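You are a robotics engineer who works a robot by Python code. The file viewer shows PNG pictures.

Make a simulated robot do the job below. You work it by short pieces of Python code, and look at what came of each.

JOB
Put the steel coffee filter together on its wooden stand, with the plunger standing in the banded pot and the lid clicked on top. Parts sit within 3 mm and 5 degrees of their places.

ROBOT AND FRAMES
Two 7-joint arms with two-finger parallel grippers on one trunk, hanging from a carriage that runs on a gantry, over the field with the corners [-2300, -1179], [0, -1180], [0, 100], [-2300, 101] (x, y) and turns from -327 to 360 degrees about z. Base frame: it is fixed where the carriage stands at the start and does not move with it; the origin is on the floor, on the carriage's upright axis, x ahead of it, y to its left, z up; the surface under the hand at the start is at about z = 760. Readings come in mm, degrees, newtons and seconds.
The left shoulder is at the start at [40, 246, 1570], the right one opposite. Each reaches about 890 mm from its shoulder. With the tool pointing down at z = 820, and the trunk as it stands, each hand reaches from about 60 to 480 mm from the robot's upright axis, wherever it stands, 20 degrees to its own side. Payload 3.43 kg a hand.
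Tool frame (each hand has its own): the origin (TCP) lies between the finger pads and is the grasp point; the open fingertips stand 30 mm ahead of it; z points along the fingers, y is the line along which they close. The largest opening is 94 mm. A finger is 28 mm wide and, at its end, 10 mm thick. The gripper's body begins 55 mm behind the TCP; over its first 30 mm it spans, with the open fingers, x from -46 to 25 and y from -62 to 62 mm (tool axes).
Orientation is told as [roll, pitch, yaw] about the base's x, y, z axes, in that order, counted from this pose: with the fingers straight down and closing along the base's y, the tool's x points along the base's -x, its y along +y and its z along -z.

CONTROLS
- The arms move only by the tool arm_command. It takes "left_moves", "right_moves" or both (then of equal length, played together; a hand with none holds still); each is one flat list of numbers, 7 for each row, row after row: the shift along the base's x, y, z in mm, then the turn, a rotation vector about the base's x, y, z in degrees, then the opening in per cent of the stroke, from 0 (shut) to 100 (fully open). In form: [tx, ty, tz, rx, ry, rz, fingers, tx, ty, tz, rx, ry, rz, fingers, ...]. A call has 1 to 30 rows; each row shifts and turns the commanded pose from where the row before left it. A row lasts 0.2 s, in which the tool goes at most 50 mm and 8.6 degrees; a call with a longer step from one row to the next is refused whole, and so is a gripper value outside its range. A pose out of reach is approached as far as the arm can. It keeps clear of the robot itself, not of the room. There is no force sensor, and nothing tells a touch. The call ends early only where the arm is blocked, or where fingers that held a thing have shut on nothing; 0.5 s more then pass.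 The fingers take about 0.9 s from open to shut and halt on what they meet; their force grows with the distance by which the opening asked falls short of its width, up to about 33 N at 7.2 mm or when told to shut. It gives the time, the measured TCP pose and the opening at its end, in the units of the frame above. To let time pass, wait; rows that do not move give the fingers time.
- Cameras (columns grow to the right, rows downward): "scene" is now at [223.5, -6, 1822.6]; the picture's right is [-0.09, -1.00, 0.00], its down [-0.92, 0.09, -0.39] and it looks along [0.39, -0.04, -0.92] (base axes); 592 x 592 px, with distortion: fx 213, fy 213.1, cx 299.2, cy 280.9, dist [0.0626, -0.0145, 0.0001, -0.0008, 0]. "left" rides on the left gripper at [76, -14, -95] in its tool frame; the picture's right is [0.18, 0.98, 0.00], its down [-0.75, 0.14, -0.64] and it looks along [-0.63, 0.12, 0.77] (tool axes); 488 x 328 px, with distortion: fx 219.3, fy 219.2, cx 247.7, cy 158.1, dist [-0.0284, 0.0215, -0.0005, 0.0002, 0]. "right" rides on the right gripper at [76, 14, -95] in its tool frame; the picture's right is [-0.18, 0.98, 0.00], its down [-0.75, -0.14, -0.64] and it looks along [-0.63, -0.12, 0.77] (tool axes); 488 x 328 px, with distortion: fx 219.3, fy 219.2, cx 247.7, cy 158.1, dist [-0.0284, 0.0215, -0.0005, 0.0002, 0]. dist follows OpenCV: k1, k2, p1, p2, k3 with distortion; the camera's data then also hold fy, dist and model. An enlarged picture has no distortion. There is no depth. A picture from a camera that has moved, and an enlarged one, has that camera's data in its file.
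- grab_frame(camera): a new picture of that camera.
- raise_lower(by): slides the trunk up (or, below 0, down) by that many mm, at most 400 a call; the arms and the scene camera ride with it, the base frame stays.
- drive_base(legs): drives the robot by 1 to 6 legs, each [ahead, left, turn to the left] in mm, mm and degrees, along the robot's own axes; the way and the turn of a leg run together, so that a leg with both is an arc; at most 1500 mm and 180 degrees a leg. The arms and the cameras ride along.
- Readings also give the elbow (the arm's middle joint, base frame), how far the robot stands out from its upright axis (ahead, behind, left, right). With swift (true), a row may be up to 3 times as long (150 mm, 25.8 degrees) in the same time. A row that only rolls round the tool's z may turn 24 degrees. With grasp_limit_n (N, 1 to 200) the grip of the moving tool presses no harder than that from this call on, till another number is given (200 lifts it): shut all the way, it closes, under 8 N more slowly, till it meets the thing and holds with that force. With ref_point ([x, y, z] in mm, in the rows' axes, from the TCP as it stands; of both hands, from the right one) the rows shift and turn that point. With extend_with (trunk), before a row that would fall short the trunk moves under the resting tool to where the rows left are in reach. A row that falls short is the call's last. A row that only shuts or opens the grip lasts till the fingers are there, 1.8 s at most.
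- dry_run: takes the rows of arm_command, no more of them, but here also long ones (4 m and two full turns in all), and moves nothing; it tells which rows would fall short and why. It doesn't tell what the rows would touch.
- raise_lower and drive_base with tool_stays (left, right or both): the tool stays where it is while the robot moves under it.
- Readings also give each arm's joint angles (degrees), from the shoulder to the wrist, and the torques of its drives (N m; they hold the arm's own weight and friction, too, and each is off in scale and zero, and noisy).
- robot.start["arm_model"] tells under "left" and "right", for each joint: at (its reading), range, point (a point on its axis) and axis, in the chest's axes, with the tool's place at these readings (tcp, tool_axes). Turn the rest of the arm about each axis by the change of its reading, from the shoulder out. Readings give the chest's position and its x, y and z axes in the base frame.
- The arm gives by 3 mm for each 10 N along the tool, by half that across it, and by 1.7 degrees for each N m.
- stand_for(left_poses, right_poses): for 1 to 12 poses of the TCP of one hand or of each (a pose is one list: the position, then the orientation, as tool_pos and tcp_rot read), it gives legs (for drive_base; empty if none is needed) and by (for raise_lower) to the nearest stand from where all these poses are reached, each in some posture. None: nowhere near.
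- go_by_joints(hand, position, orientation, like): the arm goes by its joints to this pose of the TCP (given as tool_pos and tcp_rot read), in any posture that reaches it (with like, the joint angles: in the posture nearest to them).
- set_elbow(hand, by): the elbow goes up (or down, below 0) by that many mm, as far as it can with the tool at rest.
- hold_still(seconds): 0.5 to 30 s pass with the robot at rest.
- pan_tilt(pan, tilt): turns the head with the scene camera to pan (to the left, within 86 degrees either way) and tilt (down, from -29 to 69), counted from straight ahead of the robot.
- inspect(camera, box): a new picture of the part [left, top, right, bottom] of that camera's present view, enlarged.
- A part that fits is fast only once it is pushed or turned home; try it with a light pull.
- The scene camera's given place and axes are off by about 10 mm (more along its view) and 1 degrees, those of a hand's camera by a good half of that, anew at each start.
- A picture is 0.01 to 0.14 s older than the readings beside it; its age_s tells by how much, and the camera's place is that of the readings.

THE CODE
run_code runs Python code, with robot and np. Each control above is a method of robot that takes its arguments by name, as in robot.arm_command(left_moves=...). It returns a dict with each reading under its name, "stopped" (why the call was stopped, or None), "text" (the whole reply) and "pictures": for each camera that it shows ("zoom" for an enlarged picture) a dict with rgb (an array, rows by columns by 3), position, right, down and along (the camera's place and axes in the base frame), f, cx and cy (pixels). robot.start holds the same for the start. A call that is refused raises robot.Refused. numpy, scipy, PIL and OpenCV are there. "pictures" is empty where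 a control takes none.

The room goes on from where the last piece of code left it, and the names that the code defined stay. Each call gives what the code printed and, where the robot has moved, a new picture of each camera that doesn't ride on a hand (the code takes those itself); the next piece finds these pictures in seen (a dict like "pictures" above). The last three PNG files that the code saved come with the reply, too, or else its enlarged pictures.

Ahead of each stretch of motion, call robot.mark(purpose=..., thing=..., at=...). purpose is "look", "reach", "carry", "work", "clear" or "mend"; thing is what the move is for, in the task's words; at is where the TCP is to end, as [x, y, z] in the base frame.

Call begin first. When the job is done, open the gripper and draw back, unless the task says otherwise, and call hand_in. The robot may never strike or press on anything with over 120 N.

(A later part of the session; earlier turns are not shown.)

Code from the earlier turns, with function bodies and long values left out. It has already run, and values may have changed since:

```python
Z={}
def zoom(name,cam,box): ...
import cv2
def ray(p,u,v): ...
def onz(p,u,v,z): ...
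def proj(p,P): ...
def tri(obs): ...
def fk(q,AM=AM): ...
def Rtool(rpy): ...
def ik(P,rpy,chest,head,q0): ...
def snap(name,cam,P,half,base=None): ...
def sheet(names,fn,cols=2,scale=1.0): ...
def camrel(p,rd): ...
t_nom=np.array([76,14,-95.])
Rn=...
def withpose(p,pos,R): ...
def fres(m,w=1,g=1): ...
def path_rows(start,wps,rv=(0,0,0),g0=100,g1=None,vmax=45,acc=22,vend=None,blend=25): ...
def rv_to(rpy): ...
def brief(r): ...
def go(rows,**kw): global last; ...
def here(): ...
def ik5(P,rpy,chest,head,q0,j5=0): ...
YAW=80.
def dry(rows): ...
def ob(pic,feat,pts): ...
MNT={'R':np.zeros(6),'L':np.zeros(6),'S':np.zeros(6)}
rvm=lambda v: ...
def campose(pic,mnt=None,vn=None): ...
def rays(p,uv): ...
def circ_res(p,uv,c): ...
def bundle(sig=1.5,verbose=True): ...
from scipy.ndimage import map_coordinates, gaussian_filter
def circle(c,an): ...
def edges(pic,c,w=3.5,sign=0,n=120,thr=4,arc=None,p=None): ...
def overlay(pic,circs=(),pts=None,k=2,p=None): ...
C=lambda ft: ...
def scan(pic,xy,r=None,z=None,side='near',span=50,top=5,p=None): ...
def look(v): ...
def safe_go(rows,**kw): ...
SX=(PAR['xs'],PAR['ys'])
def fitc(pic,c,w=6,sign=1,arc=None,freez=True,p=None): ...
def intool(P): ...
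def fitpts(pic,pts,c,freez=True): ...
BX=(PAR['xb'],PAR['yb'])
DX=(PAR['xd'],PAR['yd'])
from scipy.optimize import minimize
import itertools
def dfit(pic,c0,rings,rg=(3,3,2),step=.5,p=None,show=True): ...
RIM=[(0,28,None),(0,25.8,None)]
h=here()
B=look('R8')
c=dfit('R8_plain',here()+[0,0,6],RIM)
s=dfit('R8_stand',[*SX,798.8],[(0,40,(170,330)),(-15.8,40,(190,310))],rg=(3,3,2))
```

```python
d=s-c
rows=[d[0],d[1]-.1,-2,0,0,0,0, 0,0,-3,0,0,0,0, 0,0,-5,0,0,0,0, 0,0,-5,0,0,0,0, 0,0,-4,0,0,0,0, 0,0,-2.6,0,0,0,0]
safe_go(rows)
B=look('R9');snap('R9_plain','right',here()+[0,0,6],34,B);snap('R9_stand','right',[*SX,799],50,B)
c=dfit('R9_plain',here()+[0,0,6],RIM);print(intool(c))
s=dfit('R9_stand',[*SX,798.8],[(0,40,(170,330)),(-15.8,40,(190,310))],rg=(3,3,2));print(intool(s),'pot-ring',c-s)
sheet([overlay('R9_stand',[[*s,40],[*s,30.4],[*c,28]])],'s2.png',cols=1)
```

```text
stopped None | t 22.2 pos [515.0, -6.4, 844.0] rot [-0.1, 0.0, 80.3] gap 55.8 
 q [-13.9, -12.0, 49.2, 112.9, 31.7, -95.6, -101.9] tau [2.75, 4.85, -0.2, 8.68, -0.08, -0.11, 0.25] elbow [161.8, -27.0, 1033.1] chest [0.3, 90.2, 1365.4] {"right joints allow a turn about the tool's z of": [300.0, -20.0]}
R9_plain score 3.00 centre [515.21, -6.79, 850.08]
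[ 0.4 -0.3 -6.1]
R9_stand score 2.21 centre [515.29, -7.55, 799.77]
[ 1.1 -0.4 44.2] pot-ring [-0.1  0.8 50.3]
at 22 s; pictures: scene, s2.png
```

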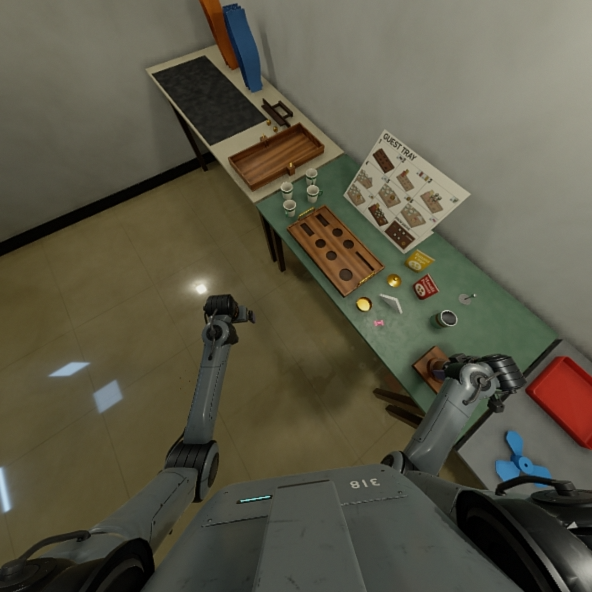

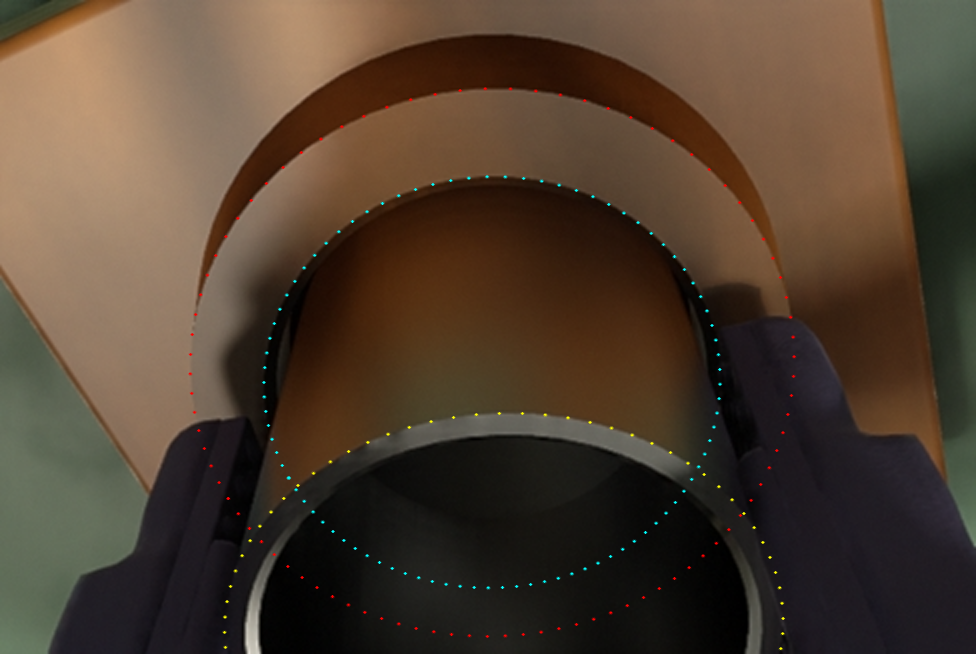

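```python
robot.mark(purpose="clear",thing="plain lower pot",at=[SX[0],SX[1],895])
go([0,0,0,0,0,0,85])
robot.mark(purpose="reach",thing="banded pot",at=[BX[0],BX[1],829])
h=np.array([SX[0],SX[1]+1,843.])
safe_go(path_rows(h,[[h[0],h[1],908],[*BX,908],[*BX,880]],rv_to([0,0,YAW]),g0=85,vmax=42,acc=18,vend=14,blend=[22,25]))
B=look('R10');snap('R10_band','right',[*BX,825],42,B);snap('R10_pl','right',[*DX,785],45,B)
c=dfit('R10_band',C('band'),RIM);print(intool(c))
sheet([B['rgb'],overlay('R10_band',[[*c,28]],k=1),overlay('R10_pl',[C('disc')],k=1)],'s1.png')
```

```text
stopped None | t 23.0 pos [514.3, -8.4, 842.5] rot [-0.1, 0.1, 80.3] gap 79.9 
 q [-13.9, -12.0, 49.3, 112.7, 31.7, -95.4, -102.0] tau [3.55, 4.18, 0.13, 9.46, -0.09, -0.09, 0.23] elbow [161.3, -24.5, 1032.0] chest [0.3, 90.3, 1365.3] {"right joints allow a turn about the tool's z of": [300.0, -20.0]}
stopped None | t 25.0 pos [655.7, 103.9, 878.5] rot [0.1, -0.3, 79.8] gap 79.9 
 q [3.3, 9.1, 37.4, 91.7, 29.7, -101.1, -86.9] tau [9.76, 9.73, 0.27, 9.48, -0.12, -0.08, 0.25] elbow [318.0, 2.8, 1035.5] chest [0.1, 90.3, 1365.5] {"right joints allow a turn about the tool's z of": [60.0, -160.0]}
R10_band score 3.49 centre [655.63, 104.69, 836.34]
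[-0.5  0.1 42.2]
at 25 s; pictures: scene, s1.png
```

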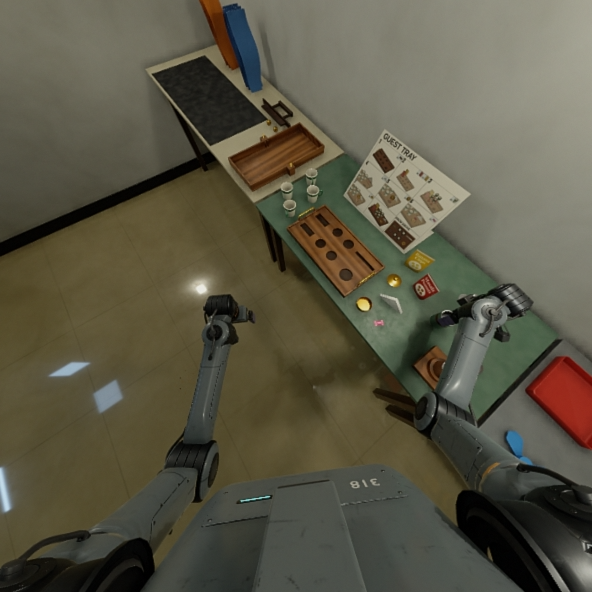

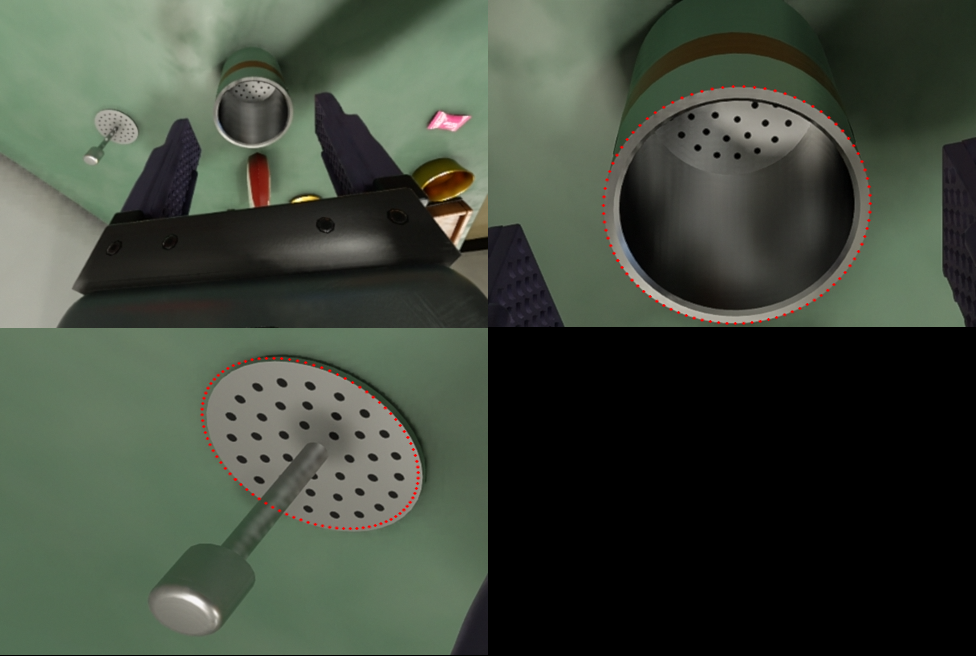

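```python
print('floor',scan('R10_band',c[:2],25,(755,800),'far',35),'rim',c[2])
d=c-here()+[0,0,-6]
safe_go(path_rows(here(),[here()+d],(0,0,0),g0=85,vmax=25,acc=12,vend=9)+[0,0,0,0,0,0,0])
B=look('R11');snap('R11_band','right',here()+[0,0,6],34,B)
c=dfit('R11_band',here()+[0,0,6],RIM);print(intool(c))
sheet([B['rgb'],overlay('R11_band',[[*c,28]],k=1)],'s1.png')
h=np.array([*BX,829.])
rows=path_rows(h,[[h[0],h[1],942],[*SX,942],[*SX,927]],rv_to([0,0,YAW]),g0=0,vmax=42,acc=15,vend=9,blend=[50,15])
print(dry(rows))
```

```text
floor [(755.2, 0.9), (757.1, -0.2), (760.5, -0.2), (761.3, -0.1), (766.3, -0.8)] rim 836.342083227783
stopped None | t 27.4 pos [655.8, 105.5, 831.3] rot [0.0, -0.4, 79.8] gap 55.2 
 q [5.4, 6.1, 40.4, 84.9, 28.0, -93.0, -88.4] tau [10.71, 8.93, -0.38, 9.1, -0.1, -0.17, 0.25] elbow [309.2, 21.9, 1030.6] chest [0.3, 90.3, 1365.5] {"right joints allow a turn about the tool's z of": [310.0, -180.0]}
R11_band score 2.93 centre [656.26, 106.39, 835.87]
[-1.  -0.3 -4.6]
every row is in reach
at 27 s; pictures: scene, s1.png
```

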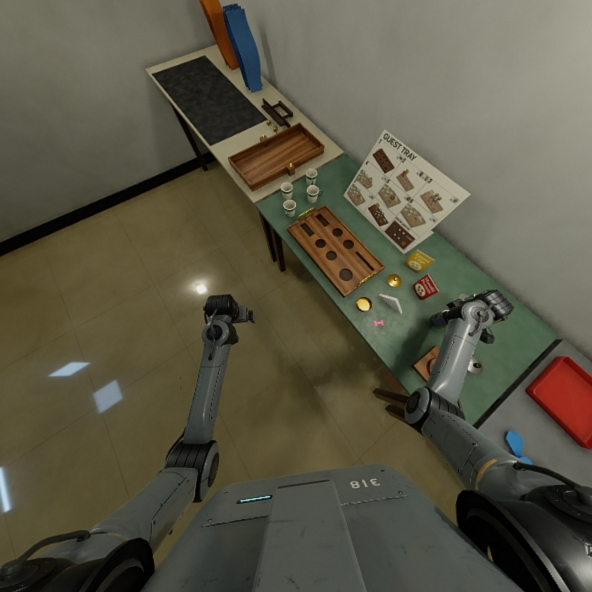

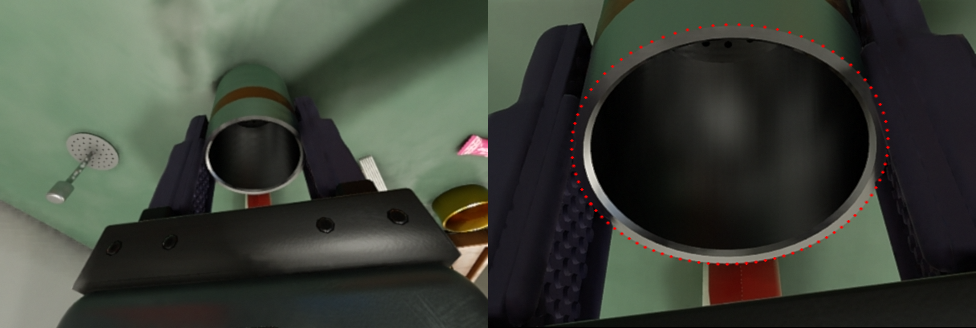

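```python
robot.mark(purpose="carry",thing="banded pot",at=[SX[0],SX[1],914.5])
h=np.array([BX[0]-.3,BX[1]-1,830.5]);T=np.array([SX[0]-.4,SX[1]-.5])
safe_go(path_rows(h,[[h[0],h[1],944],[*T,944],[*T,928]],rv_to([0,0,YAW]),g0=0,vmax=42,acc=15,vend=8,blend=[50,15]))
B=look('R12');snap('R12_band','right',here()+[0,0,5],34,B);snap('R12_stand','right',[*SX,825],50,B);snap('R12_j','right',[*SX,855],34,B)
c=dfit('R12_band',here()+[0,0,5],RIM);print(intool(c))
s=dfit('R12_stand',[*SX,798.8],[(0,40,(170,330)),(-15.8,40,(190,310))],rg=(3,3,2));print(intool(s),'pot-ring',c-s)
Z['S12_full']=robot.grab_frame(camera='scene')['pictures']['scene'];SB=campose('S12_full');snap('S12_j','scene',[*SX,850],55,SB)
sheet([overlay('R12_stand',[[*s,40],[s[0],s[1],s[2]+50.2,28],[c[0],c[1],c[2]-70,28]]),overlay('R12_j',[])],'s1.png',cols=1)
sheet([overlay('S12_j',[[*SX,849,28]],k=1)],'s2.png',cols=1,scale=1.5)
```

```text
stopped None | t 30.0 pos [515.1, -7.6, 930.0] rot [0.0, 0.0, 79.8] gap 55.2 
 q [-20.7, -4.6, 43.9, 125.4, 33.7, -110.2, -94.6] tau [2.16, 6.42, 1.31, 8.81, -0.03, -0.14, 0.29] elbow [180.6, -83.3, 1042.0] chest [0.2, 90.3, 1365.2] {"right joints allow a turn about the tool's z of": [40.0, -80.0]}
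R12_band score 2.75 centre [515.79, -6.28, 934.02]
[-1.4 -0.4 -4. ]
R12_stand score 2.49 centre [515.74, -8.39, 798.69]
[  0.7  -0.8 131.3] pot-ring [  0.1   2.1 135.3]
at 30 s; pictures: scene, s1.png, s2.png
```

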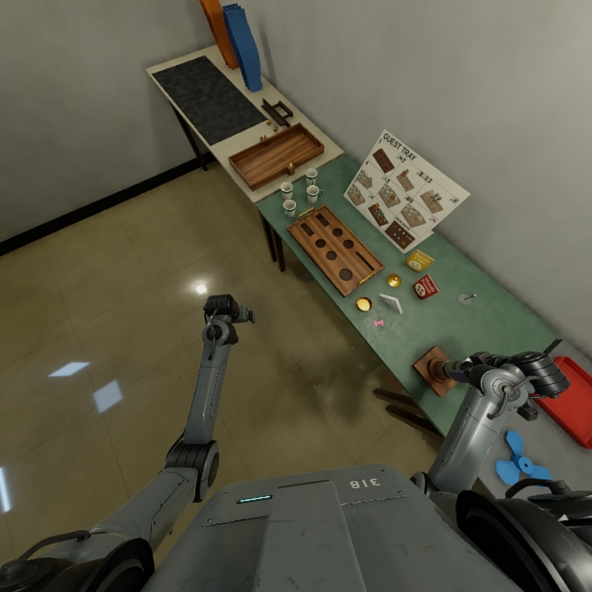

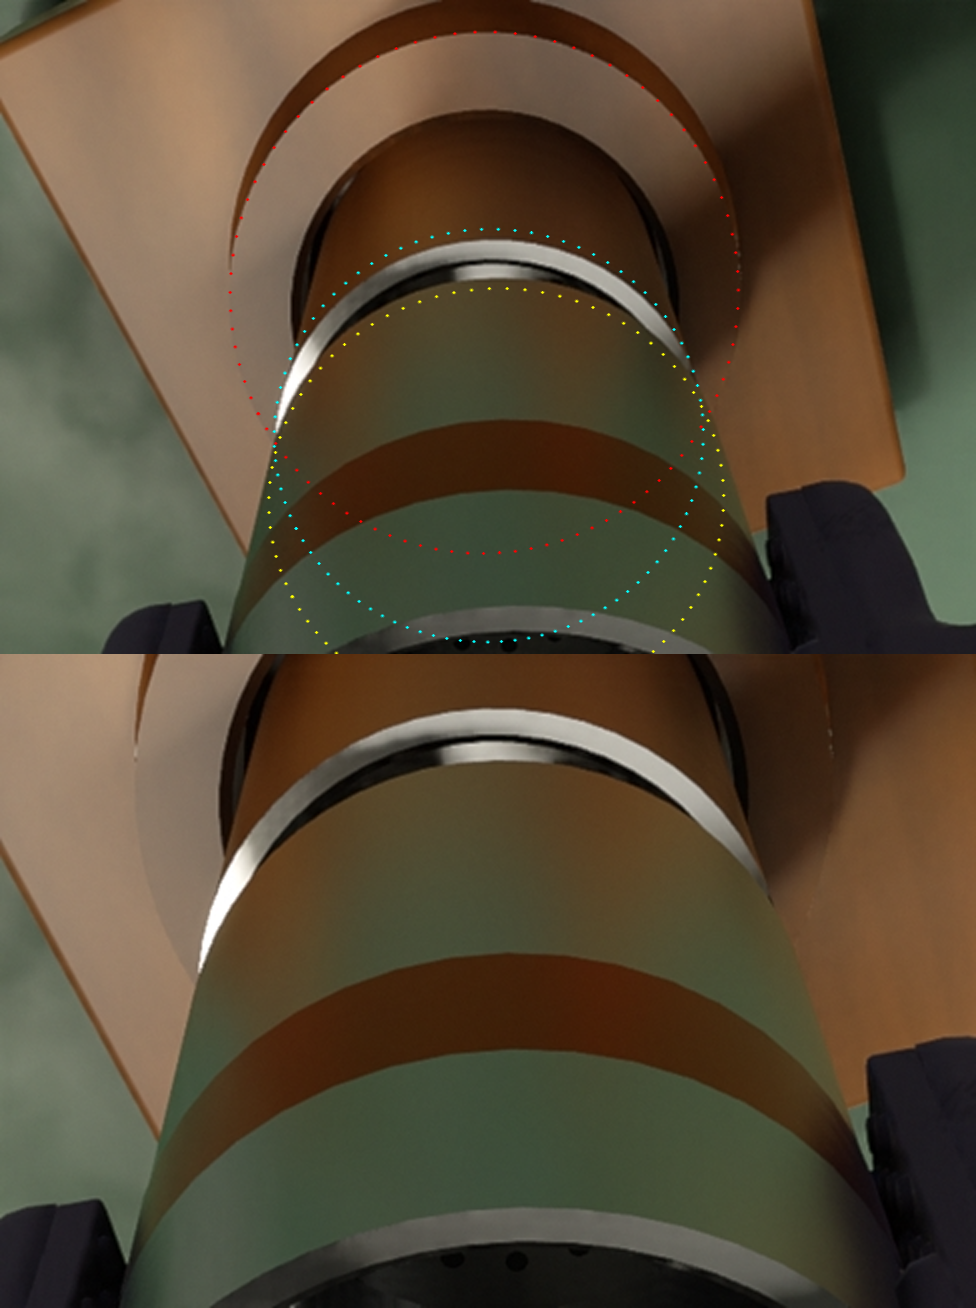

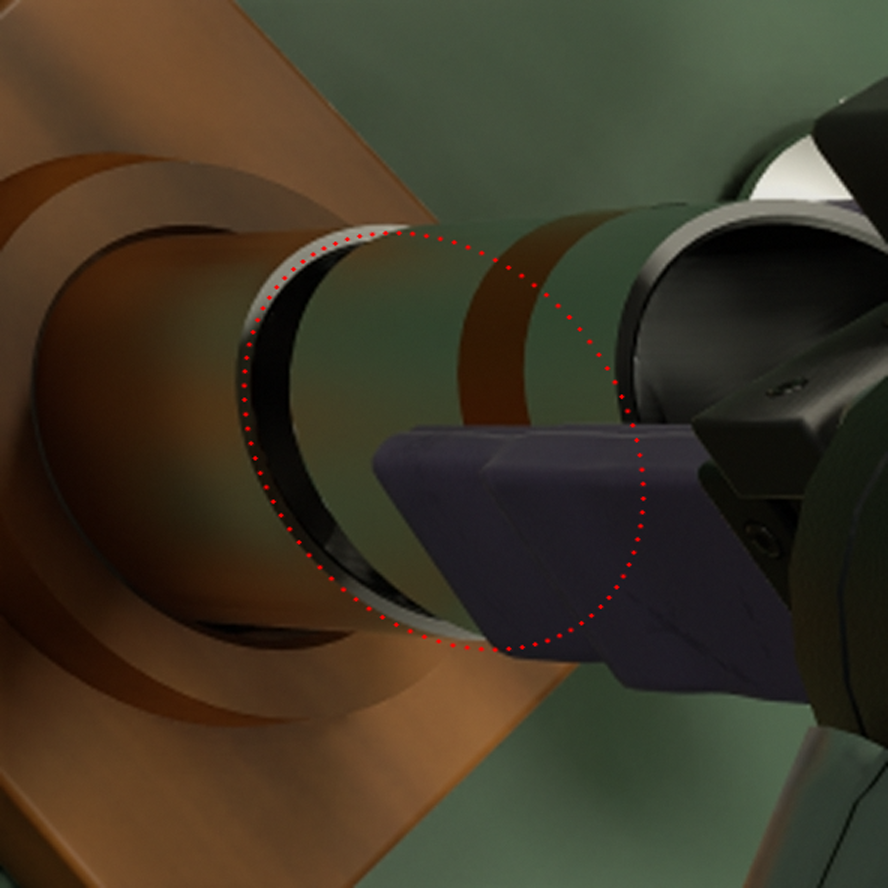

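```python
for pic in('R12_j','R12_stand'):
    lo=dfit(pic,[s[0],s[1]+1,s[2]+50.2],[(0,28,(190,320)),(0,25.8,(205,305))],rg=(2,2,0),step=.25)
    up=dfit(pic,[c[0],c[1]-1,c[2]-70],[(0,28,(195,315))],rg=(1.5,1,0),step=.25)
    bd=dfit(pic,[c[0],c[1],c[2]-18.1],[(0,28,(195,315)),(-14,28,(195,315))],rg=(1.5,1.5,0),step=.25)
    print('up-lo',up-lo)
lo2=dfit('S12_j',[*SX,849],[(0,28,(70,220))],rg=(2,2,0),step=.25)
up2=dfit('S12_j',[*SX,849+(up-lo)[2]],[(0,28,(85,205))],rg=(2,2,0),step=.25);print(up2-lo2)
sheet([overlay('R12_j',[[*lo,28],[*up,28]],k=1),overlay('S12_j',[[*lo2,28],[*up2,28]],k=1)],'s1.png')
```

```text
R12_j score 4.20 centre [515.89, -7.18, 848.89]
R12_j score 3.70 centre [515.34, -7.34, 864.02]
R12_j score 2.63 centre [515.49, -6.78, 915.92]
up-lo [-0.5 -0.2 15.1]
R12_stand score 4.20 centre [515.9, -7.23, 848.89]
R12_stand score 3.64 centre [515.36, -7.41, 864.02]
R12_stand score 2.73 centre [515.5, -6.81, 915.92]
up-lo [-0.5 -0.2 15.1]
S12_j score 3.12 centre [515.28, -7.61, 849.0]
S12_j score 3.16 centre [514.03, -6.99, 864.13]
[-1.3  0.6 15.1]
at 30 s; pictures: s1.png
```

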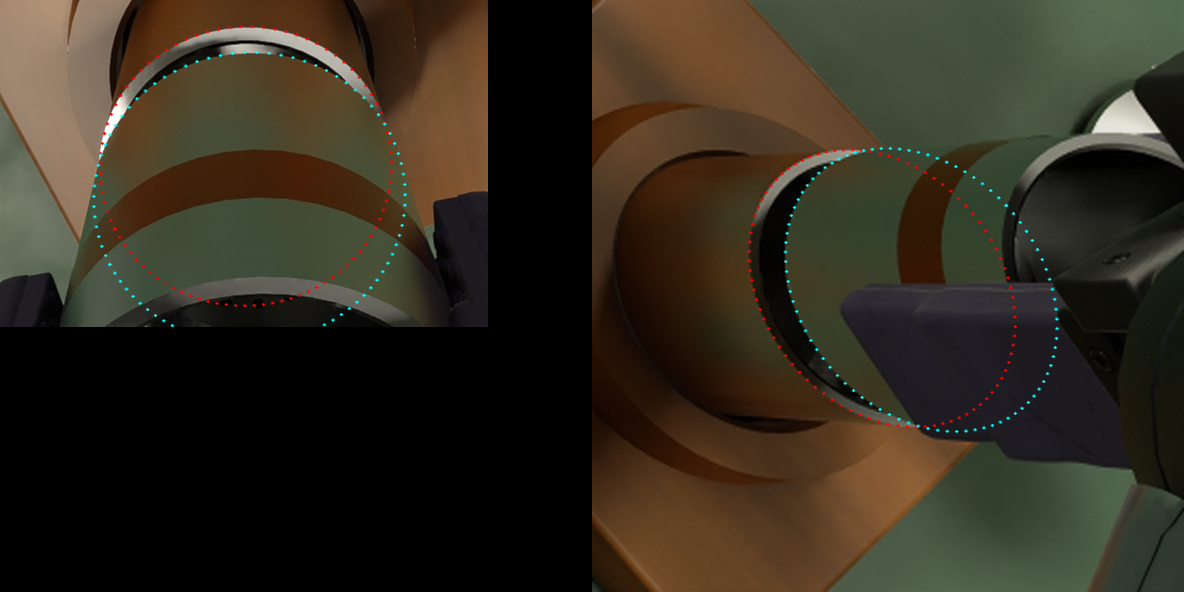

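```python
rows=[.6,-.5,-2.5,0,0,0,0, 0,0,-3,0,0,0,0, 0,0,-3,0,0,0,0, 0,0,-3,0,0,0,0, 0,0,-3,0,0,0,0, 0,0,-2.5,0,0,0,0]
safe_go(rows)
B=look('R13');snap('R13_band','right',here()+[0,0,5],34,B);snap('R13_stand','right',[*SX,825],50,B)
c=dfit('R13_band',here()+[0,0,5],RIM);print(intool(c))
s=dfit('R13_stand',[*SX,798.8],[(0,40,(170,330)),(-15.8,40,(190,310))],rg=(3,3,2));print(intool(s),'pot-ring',c-s)
Z['S13_full']=robot.grab_frame(camera='scene')['pictures']['scene'];SB=campose('S13_full');snap('S13_j','scene',[*SX,850],55,SB)
sheet(['R13_stand','S13_j'],'s1.png',scale=1.1)
```

```text
stopped None | t 31.5 pos [515.9, -8.1, 915.5] rot [-0.1, -0.5, 79.8] gap 55.2 
 q [-19.5, -6.2, 44.9, 123.3, 34.0, -107.7, -96.8] tau [1.13, 3.35, 0.4, 5.07, -0.16, -0.01, 0.27] elbow [176.9, -71.1, 1038.1] chest [0.7, 90.1, 1365.5] {"right joints allow a turn about the tool's z of": [50.0, -80.0]}
R13_band score 2.92 centre [516.33, -7.25, 920.17]
[-1.  -0.3 -4.7]
R13_stand score 2.58 centre [514.85, -7.71, 798.53]
[  0.8   1.3 117. ] pot-ring [  1.5   0.5 121.6]
at 32 s; pictures: scene, s1.png
```

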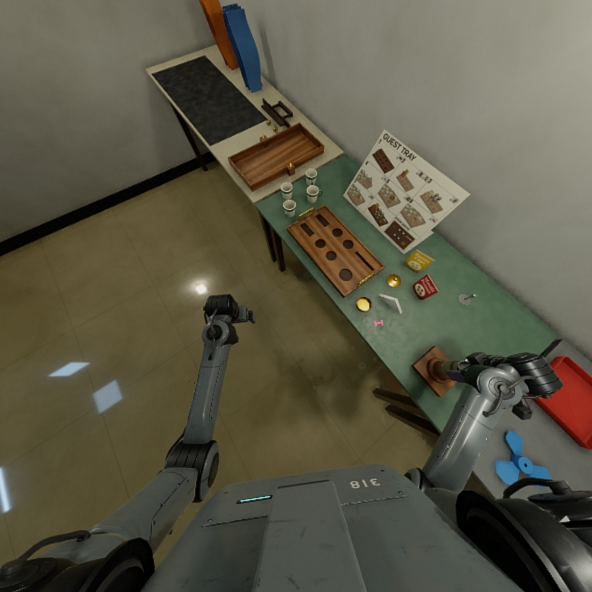

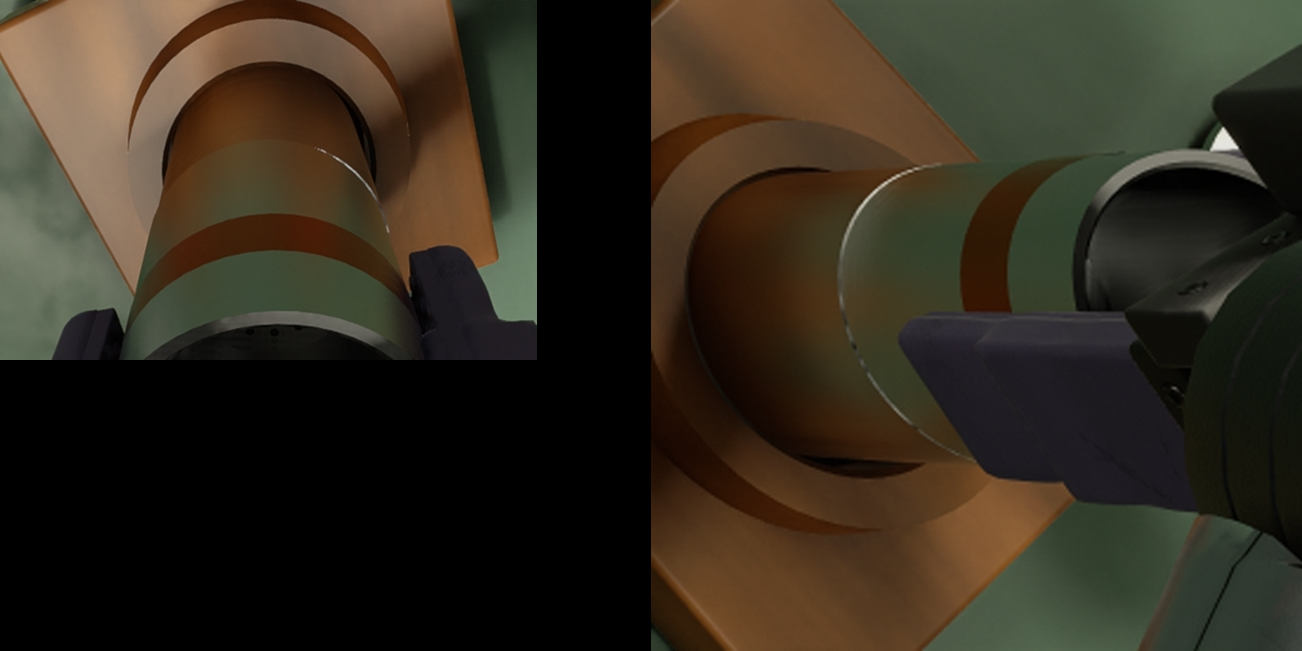

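```python
m=MNT['R'];tc=t_nom+m[:3];Rc_=rvm(m[3:])@Rn
def onx(k,u,v,x):
    o,d=ray(withpose(Z[k],tc,Rc_),u/2-.25,v/2-.25);return o+d*(x-o[0])/d[0]
for k,pts in(('fa',[(518,88),(463,95),(395,112),(350,160),(262,345),(245,370),(132,420),(10,648),(408,345),(465,372)]),('fb',[(341,116),(407,102),(520,100),(560,150),(680,305),(720,322),(828,323),(975,505),(497,352),(440,385)]),('fa2',[(393,222),(300,370),(200,555)])):
    print(k,[onx(k,u,v,13.3).round(1).tolist() for u,v in pts])
snap('S13_k','scene',[SX[0]-20,SX[1]+15,849],22,SB);print(Z['S13_k']['f'])
print(scan('S13_j',[515.5,-7.5],28,(835,925),span=20,side=-20,top=8))
sheet(['S13_k'],'s1.png',cols=1)
```

```text
fa [[13.3, -47.2, 30.4], [13.3, -50.9, 30.8], [13.3, -55.1, 30.2], [13.3, -56.5, 25.2], [13.3, -55.7, 6.8], [13.3, -55.9, 4.7], [13.3, -61.2, 1.8], [13.3, -60.5, -15.2], [13.3, -46.7, 4.4], [13.3, -42.6, 1.1]]
fb [[13.3, 47.2, 30.8], [13.3, 50.8, 31.0], [13.3, 56.2, 28.9], [13.3, 56.2, 22.6], [13.3, 55.9, 5.8], [13.3, 57.0, 3.8], [13.3, 61.1, 2.2], [13.3, 60.5, -12.8], [13.3, 47.2, 4.4], [13.3, 44.0, 2.5]]
fa2 [[13.3, -61.2, 1.8], [13.3, -61.9, -19.4], [13.3, -61.1, -39.3]]
3270.7
[(848.7, -0.3), (850.0, 5.3), (851.2, -3.4), (888.3, -3.0), (902.2, 3.1), (920.4, -3.9), (921.4, 0.3), (924.4, 2.7)]
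at 32 s; pictures: s1.png
```

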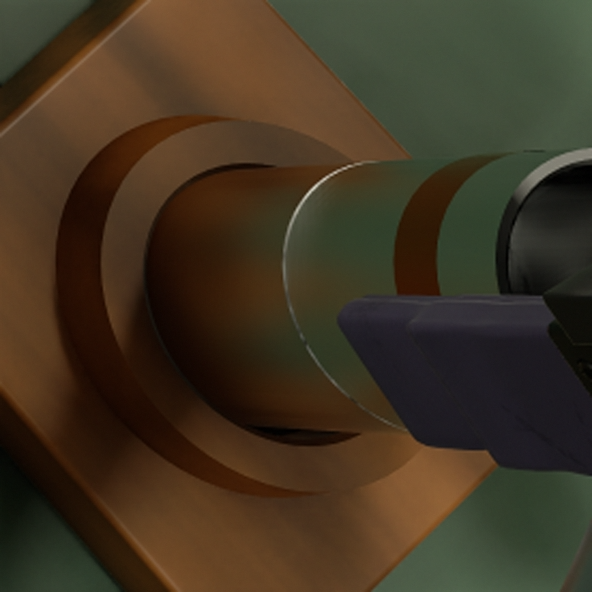

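```python
h=np.array([515.9,-8.3,913.])
wps=[h+[0,0,12],h+[11,62,30],[DX[0],DX[1],925],[DX[0],DX[1],864]]
rows=path_rows(h,wps,(0,0,.2),g0=85,vmax=44,acc=11,vend=13,blend=[6,12,45])
R_=np.array(rows).reshape(-1,7);Q=h+np.cumsum(R_[:,:3],0)
R_[np.linalg.norm(Q[:,:2]-h[:2],axis=1)>120,6]=36
# clearance of the fingers from the pot on the way
def clear(Q,g):
    d=Rtool([0,0,YAW]).T@(np.array([*h[:2],0])-Q);dx=max(abs(d[0])-14,0)
    return min(np.hypot(dx,max(g/2-3.5-sy*d[1],sy*d[1]-g/2-15,0)) for sy in(1,-1))-28
QQ=np.vstack([h,Q]);print([round(min(clear(a+(b-a)*t,80) for t in np.linspace(0,1,9)),1) for a,b in zip(QQ[:7],QQ[1:8])]);print(Q[:7])
print(dry([0,0,0,0,0,0,85]+list(R_.ravel())))
```

```text
[np.float64(8.5), np.float64(8.5), np.float64(8.9), np.float64(22.1), np.float64(31.2), np.float64(44.7), np.float64(70.4)]
[[516.1  -7.4 923. ]
 [519.3  10.7 930.5]
 [524.4  39.6 938.9]
 [555.3  58.4 941.3]
 [595.3  65.  938.8]
 [635.4  71.6 936.3]
 [675.4  78.2 933.9]]
every row is in reach
at 32 s; pictures: scene
```

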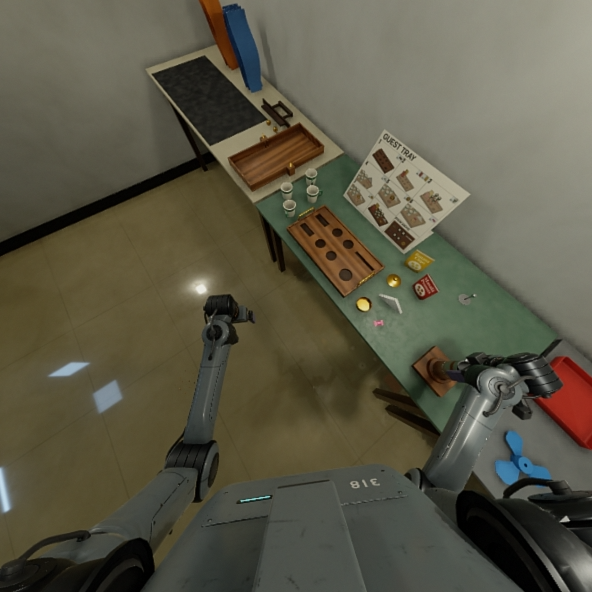

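```python
robot.mark(purpose="clear",thing="banded pot",at=[527,54,943])
R_[R_[:,6]==85,6]=95
go([0,0,0,0,0,0,95])
robot.mark(purpose="reach",thing="plunger",at=[DX[0],DX[1],836])
safe_go([float(x) for x in R_.ravel()])
B=look('R14');snap('R14_pl','right',[*DX,790],42,B)
DISC=[(0,23,None)]
c=dfit('R14_pl',C('disc'),DISC);print(intool(c))
Z['S14_full']=robot.grab_frame(camera='scene')['pictures']['scene'];SB=campose('S14_full');snap('S14_j','scene',[*SX,865],70,SB)
sheet([B['rgb'],overlay('R14_pl',[[*c,23],[c[0],c[1],c[2]+43.1,6.5]],k=1),overlay('S14_j',[[515.4,-8,919,28]],k=1)],'s1.png')
```

```text
stopped None | t 32.5 pos [515.2, -8.2, 911.2] rot [0.1, 0.0, 79.8] gap 88.9 
 q [-19.6, -6.0, 44.5, 122.7, 33.9, -107.4, -96.4] tau [1.55, 6.01, 0.59, 9.14, -0.14, -0.18, 0.31] elbow [175.7, -74.3, 1036.5] chest [0.3, 90.3, 1365.2] {"right joints allow a turn about the tool's z of": [50.0, -80.0]}
stopped None | t 35.5 pos [819.9, 103.7, 864.5] rot [0.2, -0.1, 80.4] gap 33.8 
 q [30.1, 28.3, 42.4, 43.0, 16.2, -83.3, -85.6] tau [15.03, 14.3, -1.27, 9.35, 0.02, -0.14, 0.31] elbow [472.0, 54.9, 1128.1] chest [0.3, 90.2, 1365.3] {"right joints allow a turn about the tool's z of": [300.0, -160.0]}
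R14_pl score 3.88 centre [819.97, 102.42, 761.72]
[  1.4  -0.6 102.8]
at 35 s; pictures: scene, s1.png
```

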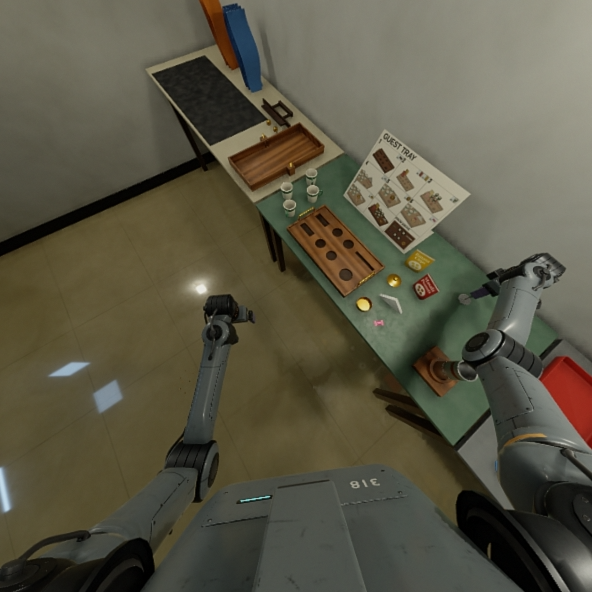

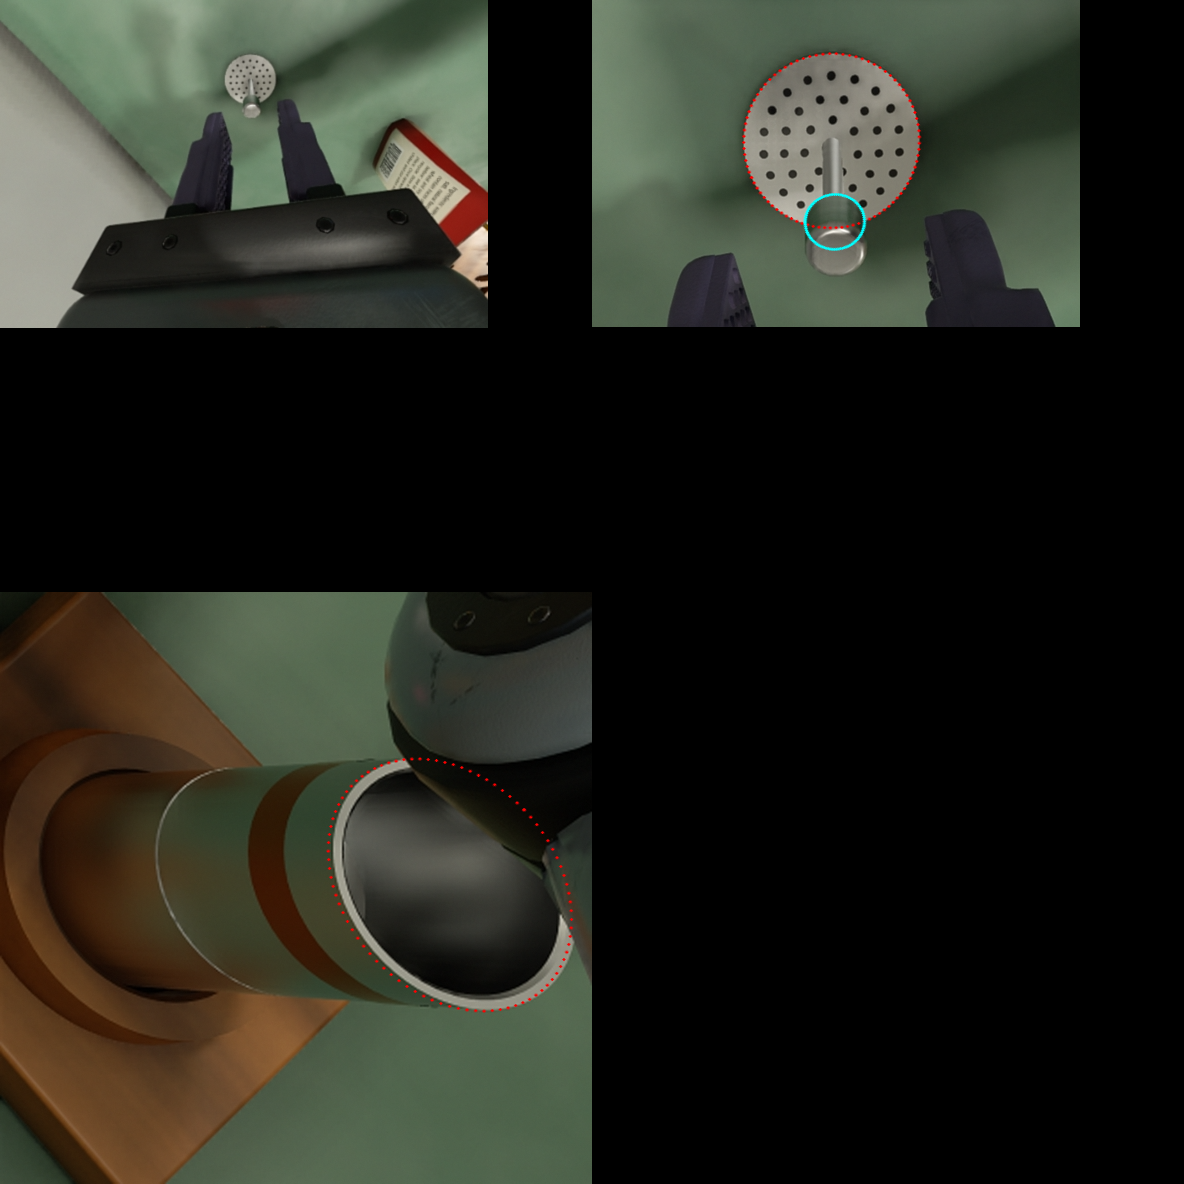

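```python
safe_go(path_rows(here(),[here()+[-.2,-1.5,-27.6]],(-.1,.1,-.3),g0=36,vmax=14,acc=9,vend=7)+[0,0,0,0,0,0,0],grasp_limit_n=18)
B=look('R15');snap('R15_pl','right',[*DX,790],36,B)
c=dfit('R15_pl',here()+[0,0,-75.2],[(0,23,(150,370))]);print(intool(c));DISC0=intool(c)
sheet([overlay('R15_pl',[[*c,23],[c[0],c[1],c[2]+43.1,6.5]])],'s1.png',cols=1)
```

```text
stopped None | t 38.1 pos [818.7, 101.0, 835.7] rot [0.1, -0.2, 79.8] gap 11.7 
 q [32.8, 29.6, 43.4, 34.0, 16.9, -76.4, -86.8] tau [15.64, 14.2, -1.5, 8.85, -0.04, -0.16, 0.29] elbow [478.7, 59.7, 1137.7] chest [0.3, 90.3, 1365.5] {"right joints allow a turn about the tool's z of": [280.0, -140.0]}
R15_pl score 4.10 centre [818.94, 101.51, 761.41]
[-0.3 -0.3 74.3]
at 38 s; pictures: scene, s1.png
```

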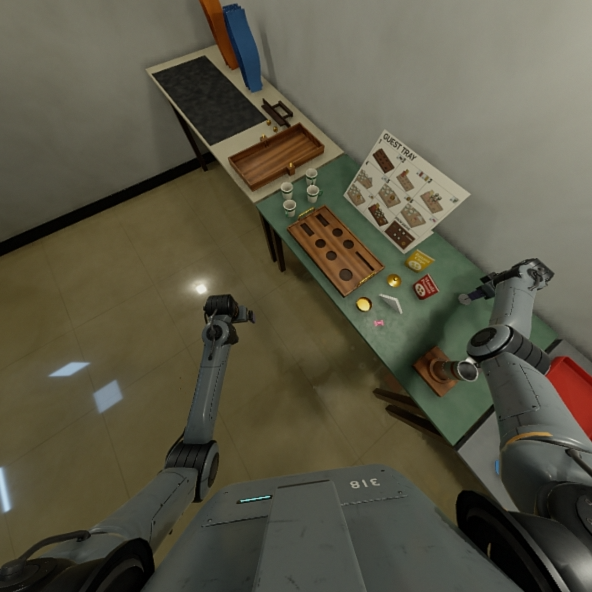

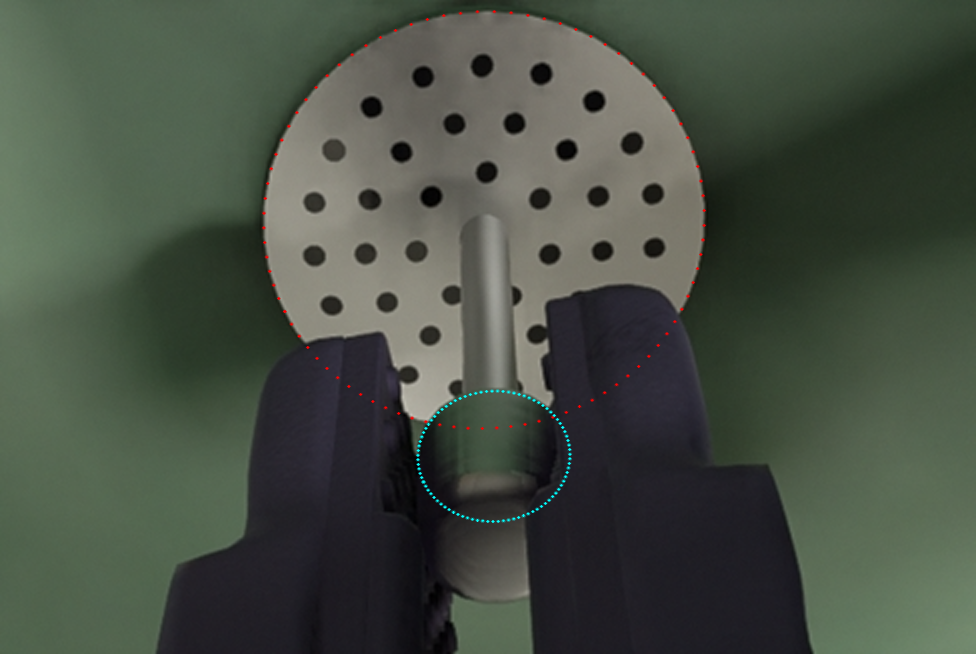

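```python
TX=np.array([515.9,-8.2])
robot.mark(purpose="carry",thing="plunger",at=[TX[0],TX[1],926.5])
last=robot.raise_lower(by=140);brief(last)
h=here()
safe_go(path_rows(h,[[600,22,1018],[*TX,1018],[*TX,1003]],rv_to([0,0,YAW]),g0=0,vmax=44,acc=15,vend=8,blend=[40,14]))
B=look('R16');snap('R16_pl','right',[*TX,925],36,B)
c=dfit('R16_pl',here()+[0,0,-74.3],[(0,23,(150,370))]);print(intool(c))
s=dfit('R16_pl',[*TX,919.5],[(0,28,(150,370)),(0,25.8,(150,370))]);print(intool(s),'disc-rim',c-s)
sheet([overlay('R16_pl',[[*c,23],[*s,28]])],'s1.png',cols=1)
```

```text
stopped None | t 40.4 pos [819.8, 101.8, 974.9] rot [0.2, -0.2, 79.8] gap 11.7 
 q [32.7, 29.5, 43.5, 34.2, 17.1, -76.5, -87.0] tau [15.48, 14.25, -1.46, 9.1, 0.01, -0.24, 0.26] elbow [477.8, 61.1, 1278.1] chest [-0.2, 88.8, 1504.8] {}
stopped None | t 43.0 pos [514.6, -8.0, 1003.2] rot [-0.1, 0.2, 80.2] gap 11.7 
 q [-15.6, -11.1, 48.4, 116.2, 29.0, -98.8, -98.0] tau [2.08, 5.06, 0.02, 9.51, -0.08, -0.12, 0.31] elbow [164.0, -36.2, 1174.2] chest [-0.2, 89.9, 1503.9] {"right joints allow a turn about the tool's z of": [70.0, -30.0]}
R16_pl score 4.38 centre [515.03, -8.04, 928.82]
[-0.3 -0.3 74.4]
R16_pl score 4.55 centre [516.29, -8.62, 920.07]
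[ 0.  -1.6 83.1] disc-rim [-1.3  0.6  8.8]
at 43 s; pictures: scene, s1.png
```

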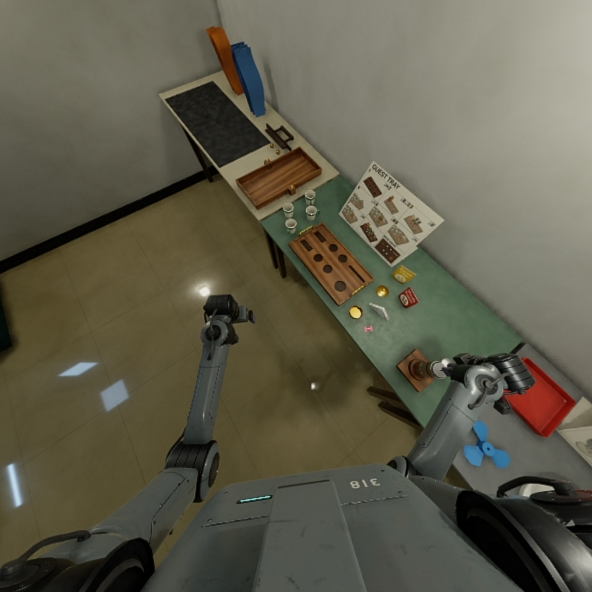

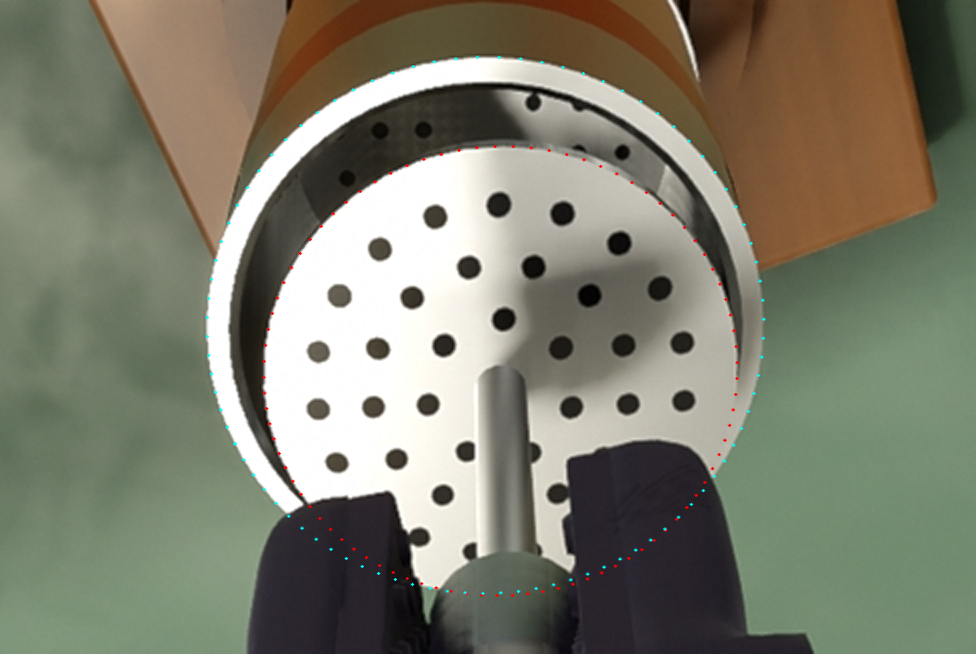

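```python
safe_go([1.1,-1.1,-2.5,0,0,0,0, 0,0,-4.5,0,0,0,0, 0,0,-8,0,0,0,0, 0,0,-12,0,0,0,0, 0,0,-12,0,0,0,0, 0,0,-8,0,0,0,0])
B=look('R17');snap('R17_pl','right',[*TX,920],36,B)
s=dfit('R17_pl',[*TX,919.5],[(0,28,(185,335)),(0,25.8,(185,335)),(0,28,(-10,20)),(0,28,(145,170))]);print(intool(s))
sheet([overlay('R17_pl',[[*s,28]])],'s1.png',cols=1)
```

```text
stopped None | t 44.6 pos [515.4, -9.6, 954.7] rot [-0.1, 0.2, 80.2] gap 11.7 
 q [-10.9, -13.9, 53.1, 108.3, 27.9, -90.8, -102.3] tau [2.88, 4.24, -0.61, 9.6, -0.06, -0.1, 0.3] elbow [162.6, -7.6, 1171.9] chest [-0.1, 89.9, 1503.9] {"right joints allow a turn about the tool's z of": [310.0, 0.0]}
R17_pl score 3.93 centre [516.05, -7.86, 918.82]
[-2.  -0.3 35.9]
at 45 s; pictures: scene, s1.png
```

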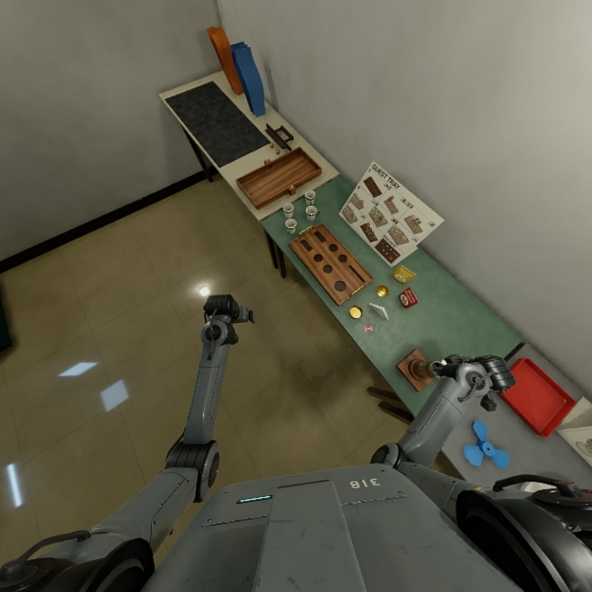

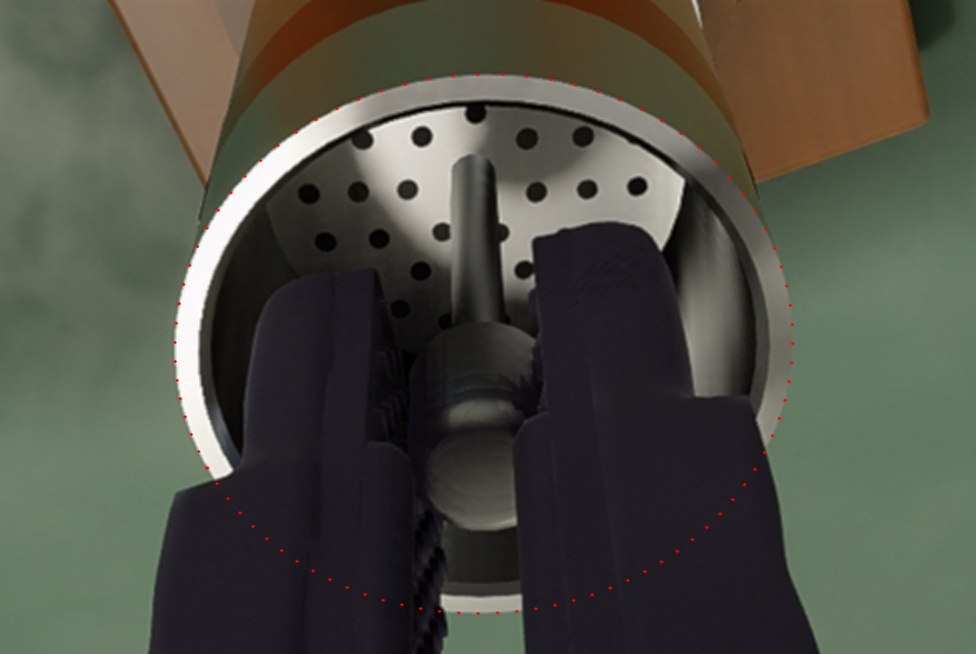

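```python
safe_go([.3,1.6,-3,0,0,0,0, 0,0,-7,0,0,0,0, 0,0,-9,0,0,0,0, 0,0,-6,0,0,0,0, 0,0,-3.6,0,0,0,0])
B=look('R18');snap('R18_pl','right',[*TX,920],36,B)
s=dfit('R18_pl',[*TX,919.5],[(0,28,(195,325)),(0,25.8,(195,325)),(0,28,(-20,-5)),(0,28,(165,180))]);print(intool(s))
sheet([overlay('R18_pl',[[*s,28]])],'s1.png',cols=1)
```

```text
stopped None | t 46.4 pos [518.0, -8.9, 928.2] rot [-0.1, 0.2, 80.2] gap 11.7 
 q [-7.4, -14.3, 54.8, 102.7, 35.0, -85.9, -111.0] tau [4.12, 4.06, -0.92, 9.05, -0.08, -0.13, 0.28] elbow [169.5, 8.1, 1169.4] chest [-0.2, 89.9, 1504.4] {"right joints allow a turn about the tool's z of": [360.0, 0.0]}
R18_pl score 3.75 centre [517.78, -8.68, 919.72]
[-0.2  0.3  8.5]
at 46 s; pictures: scene, s1.png
```

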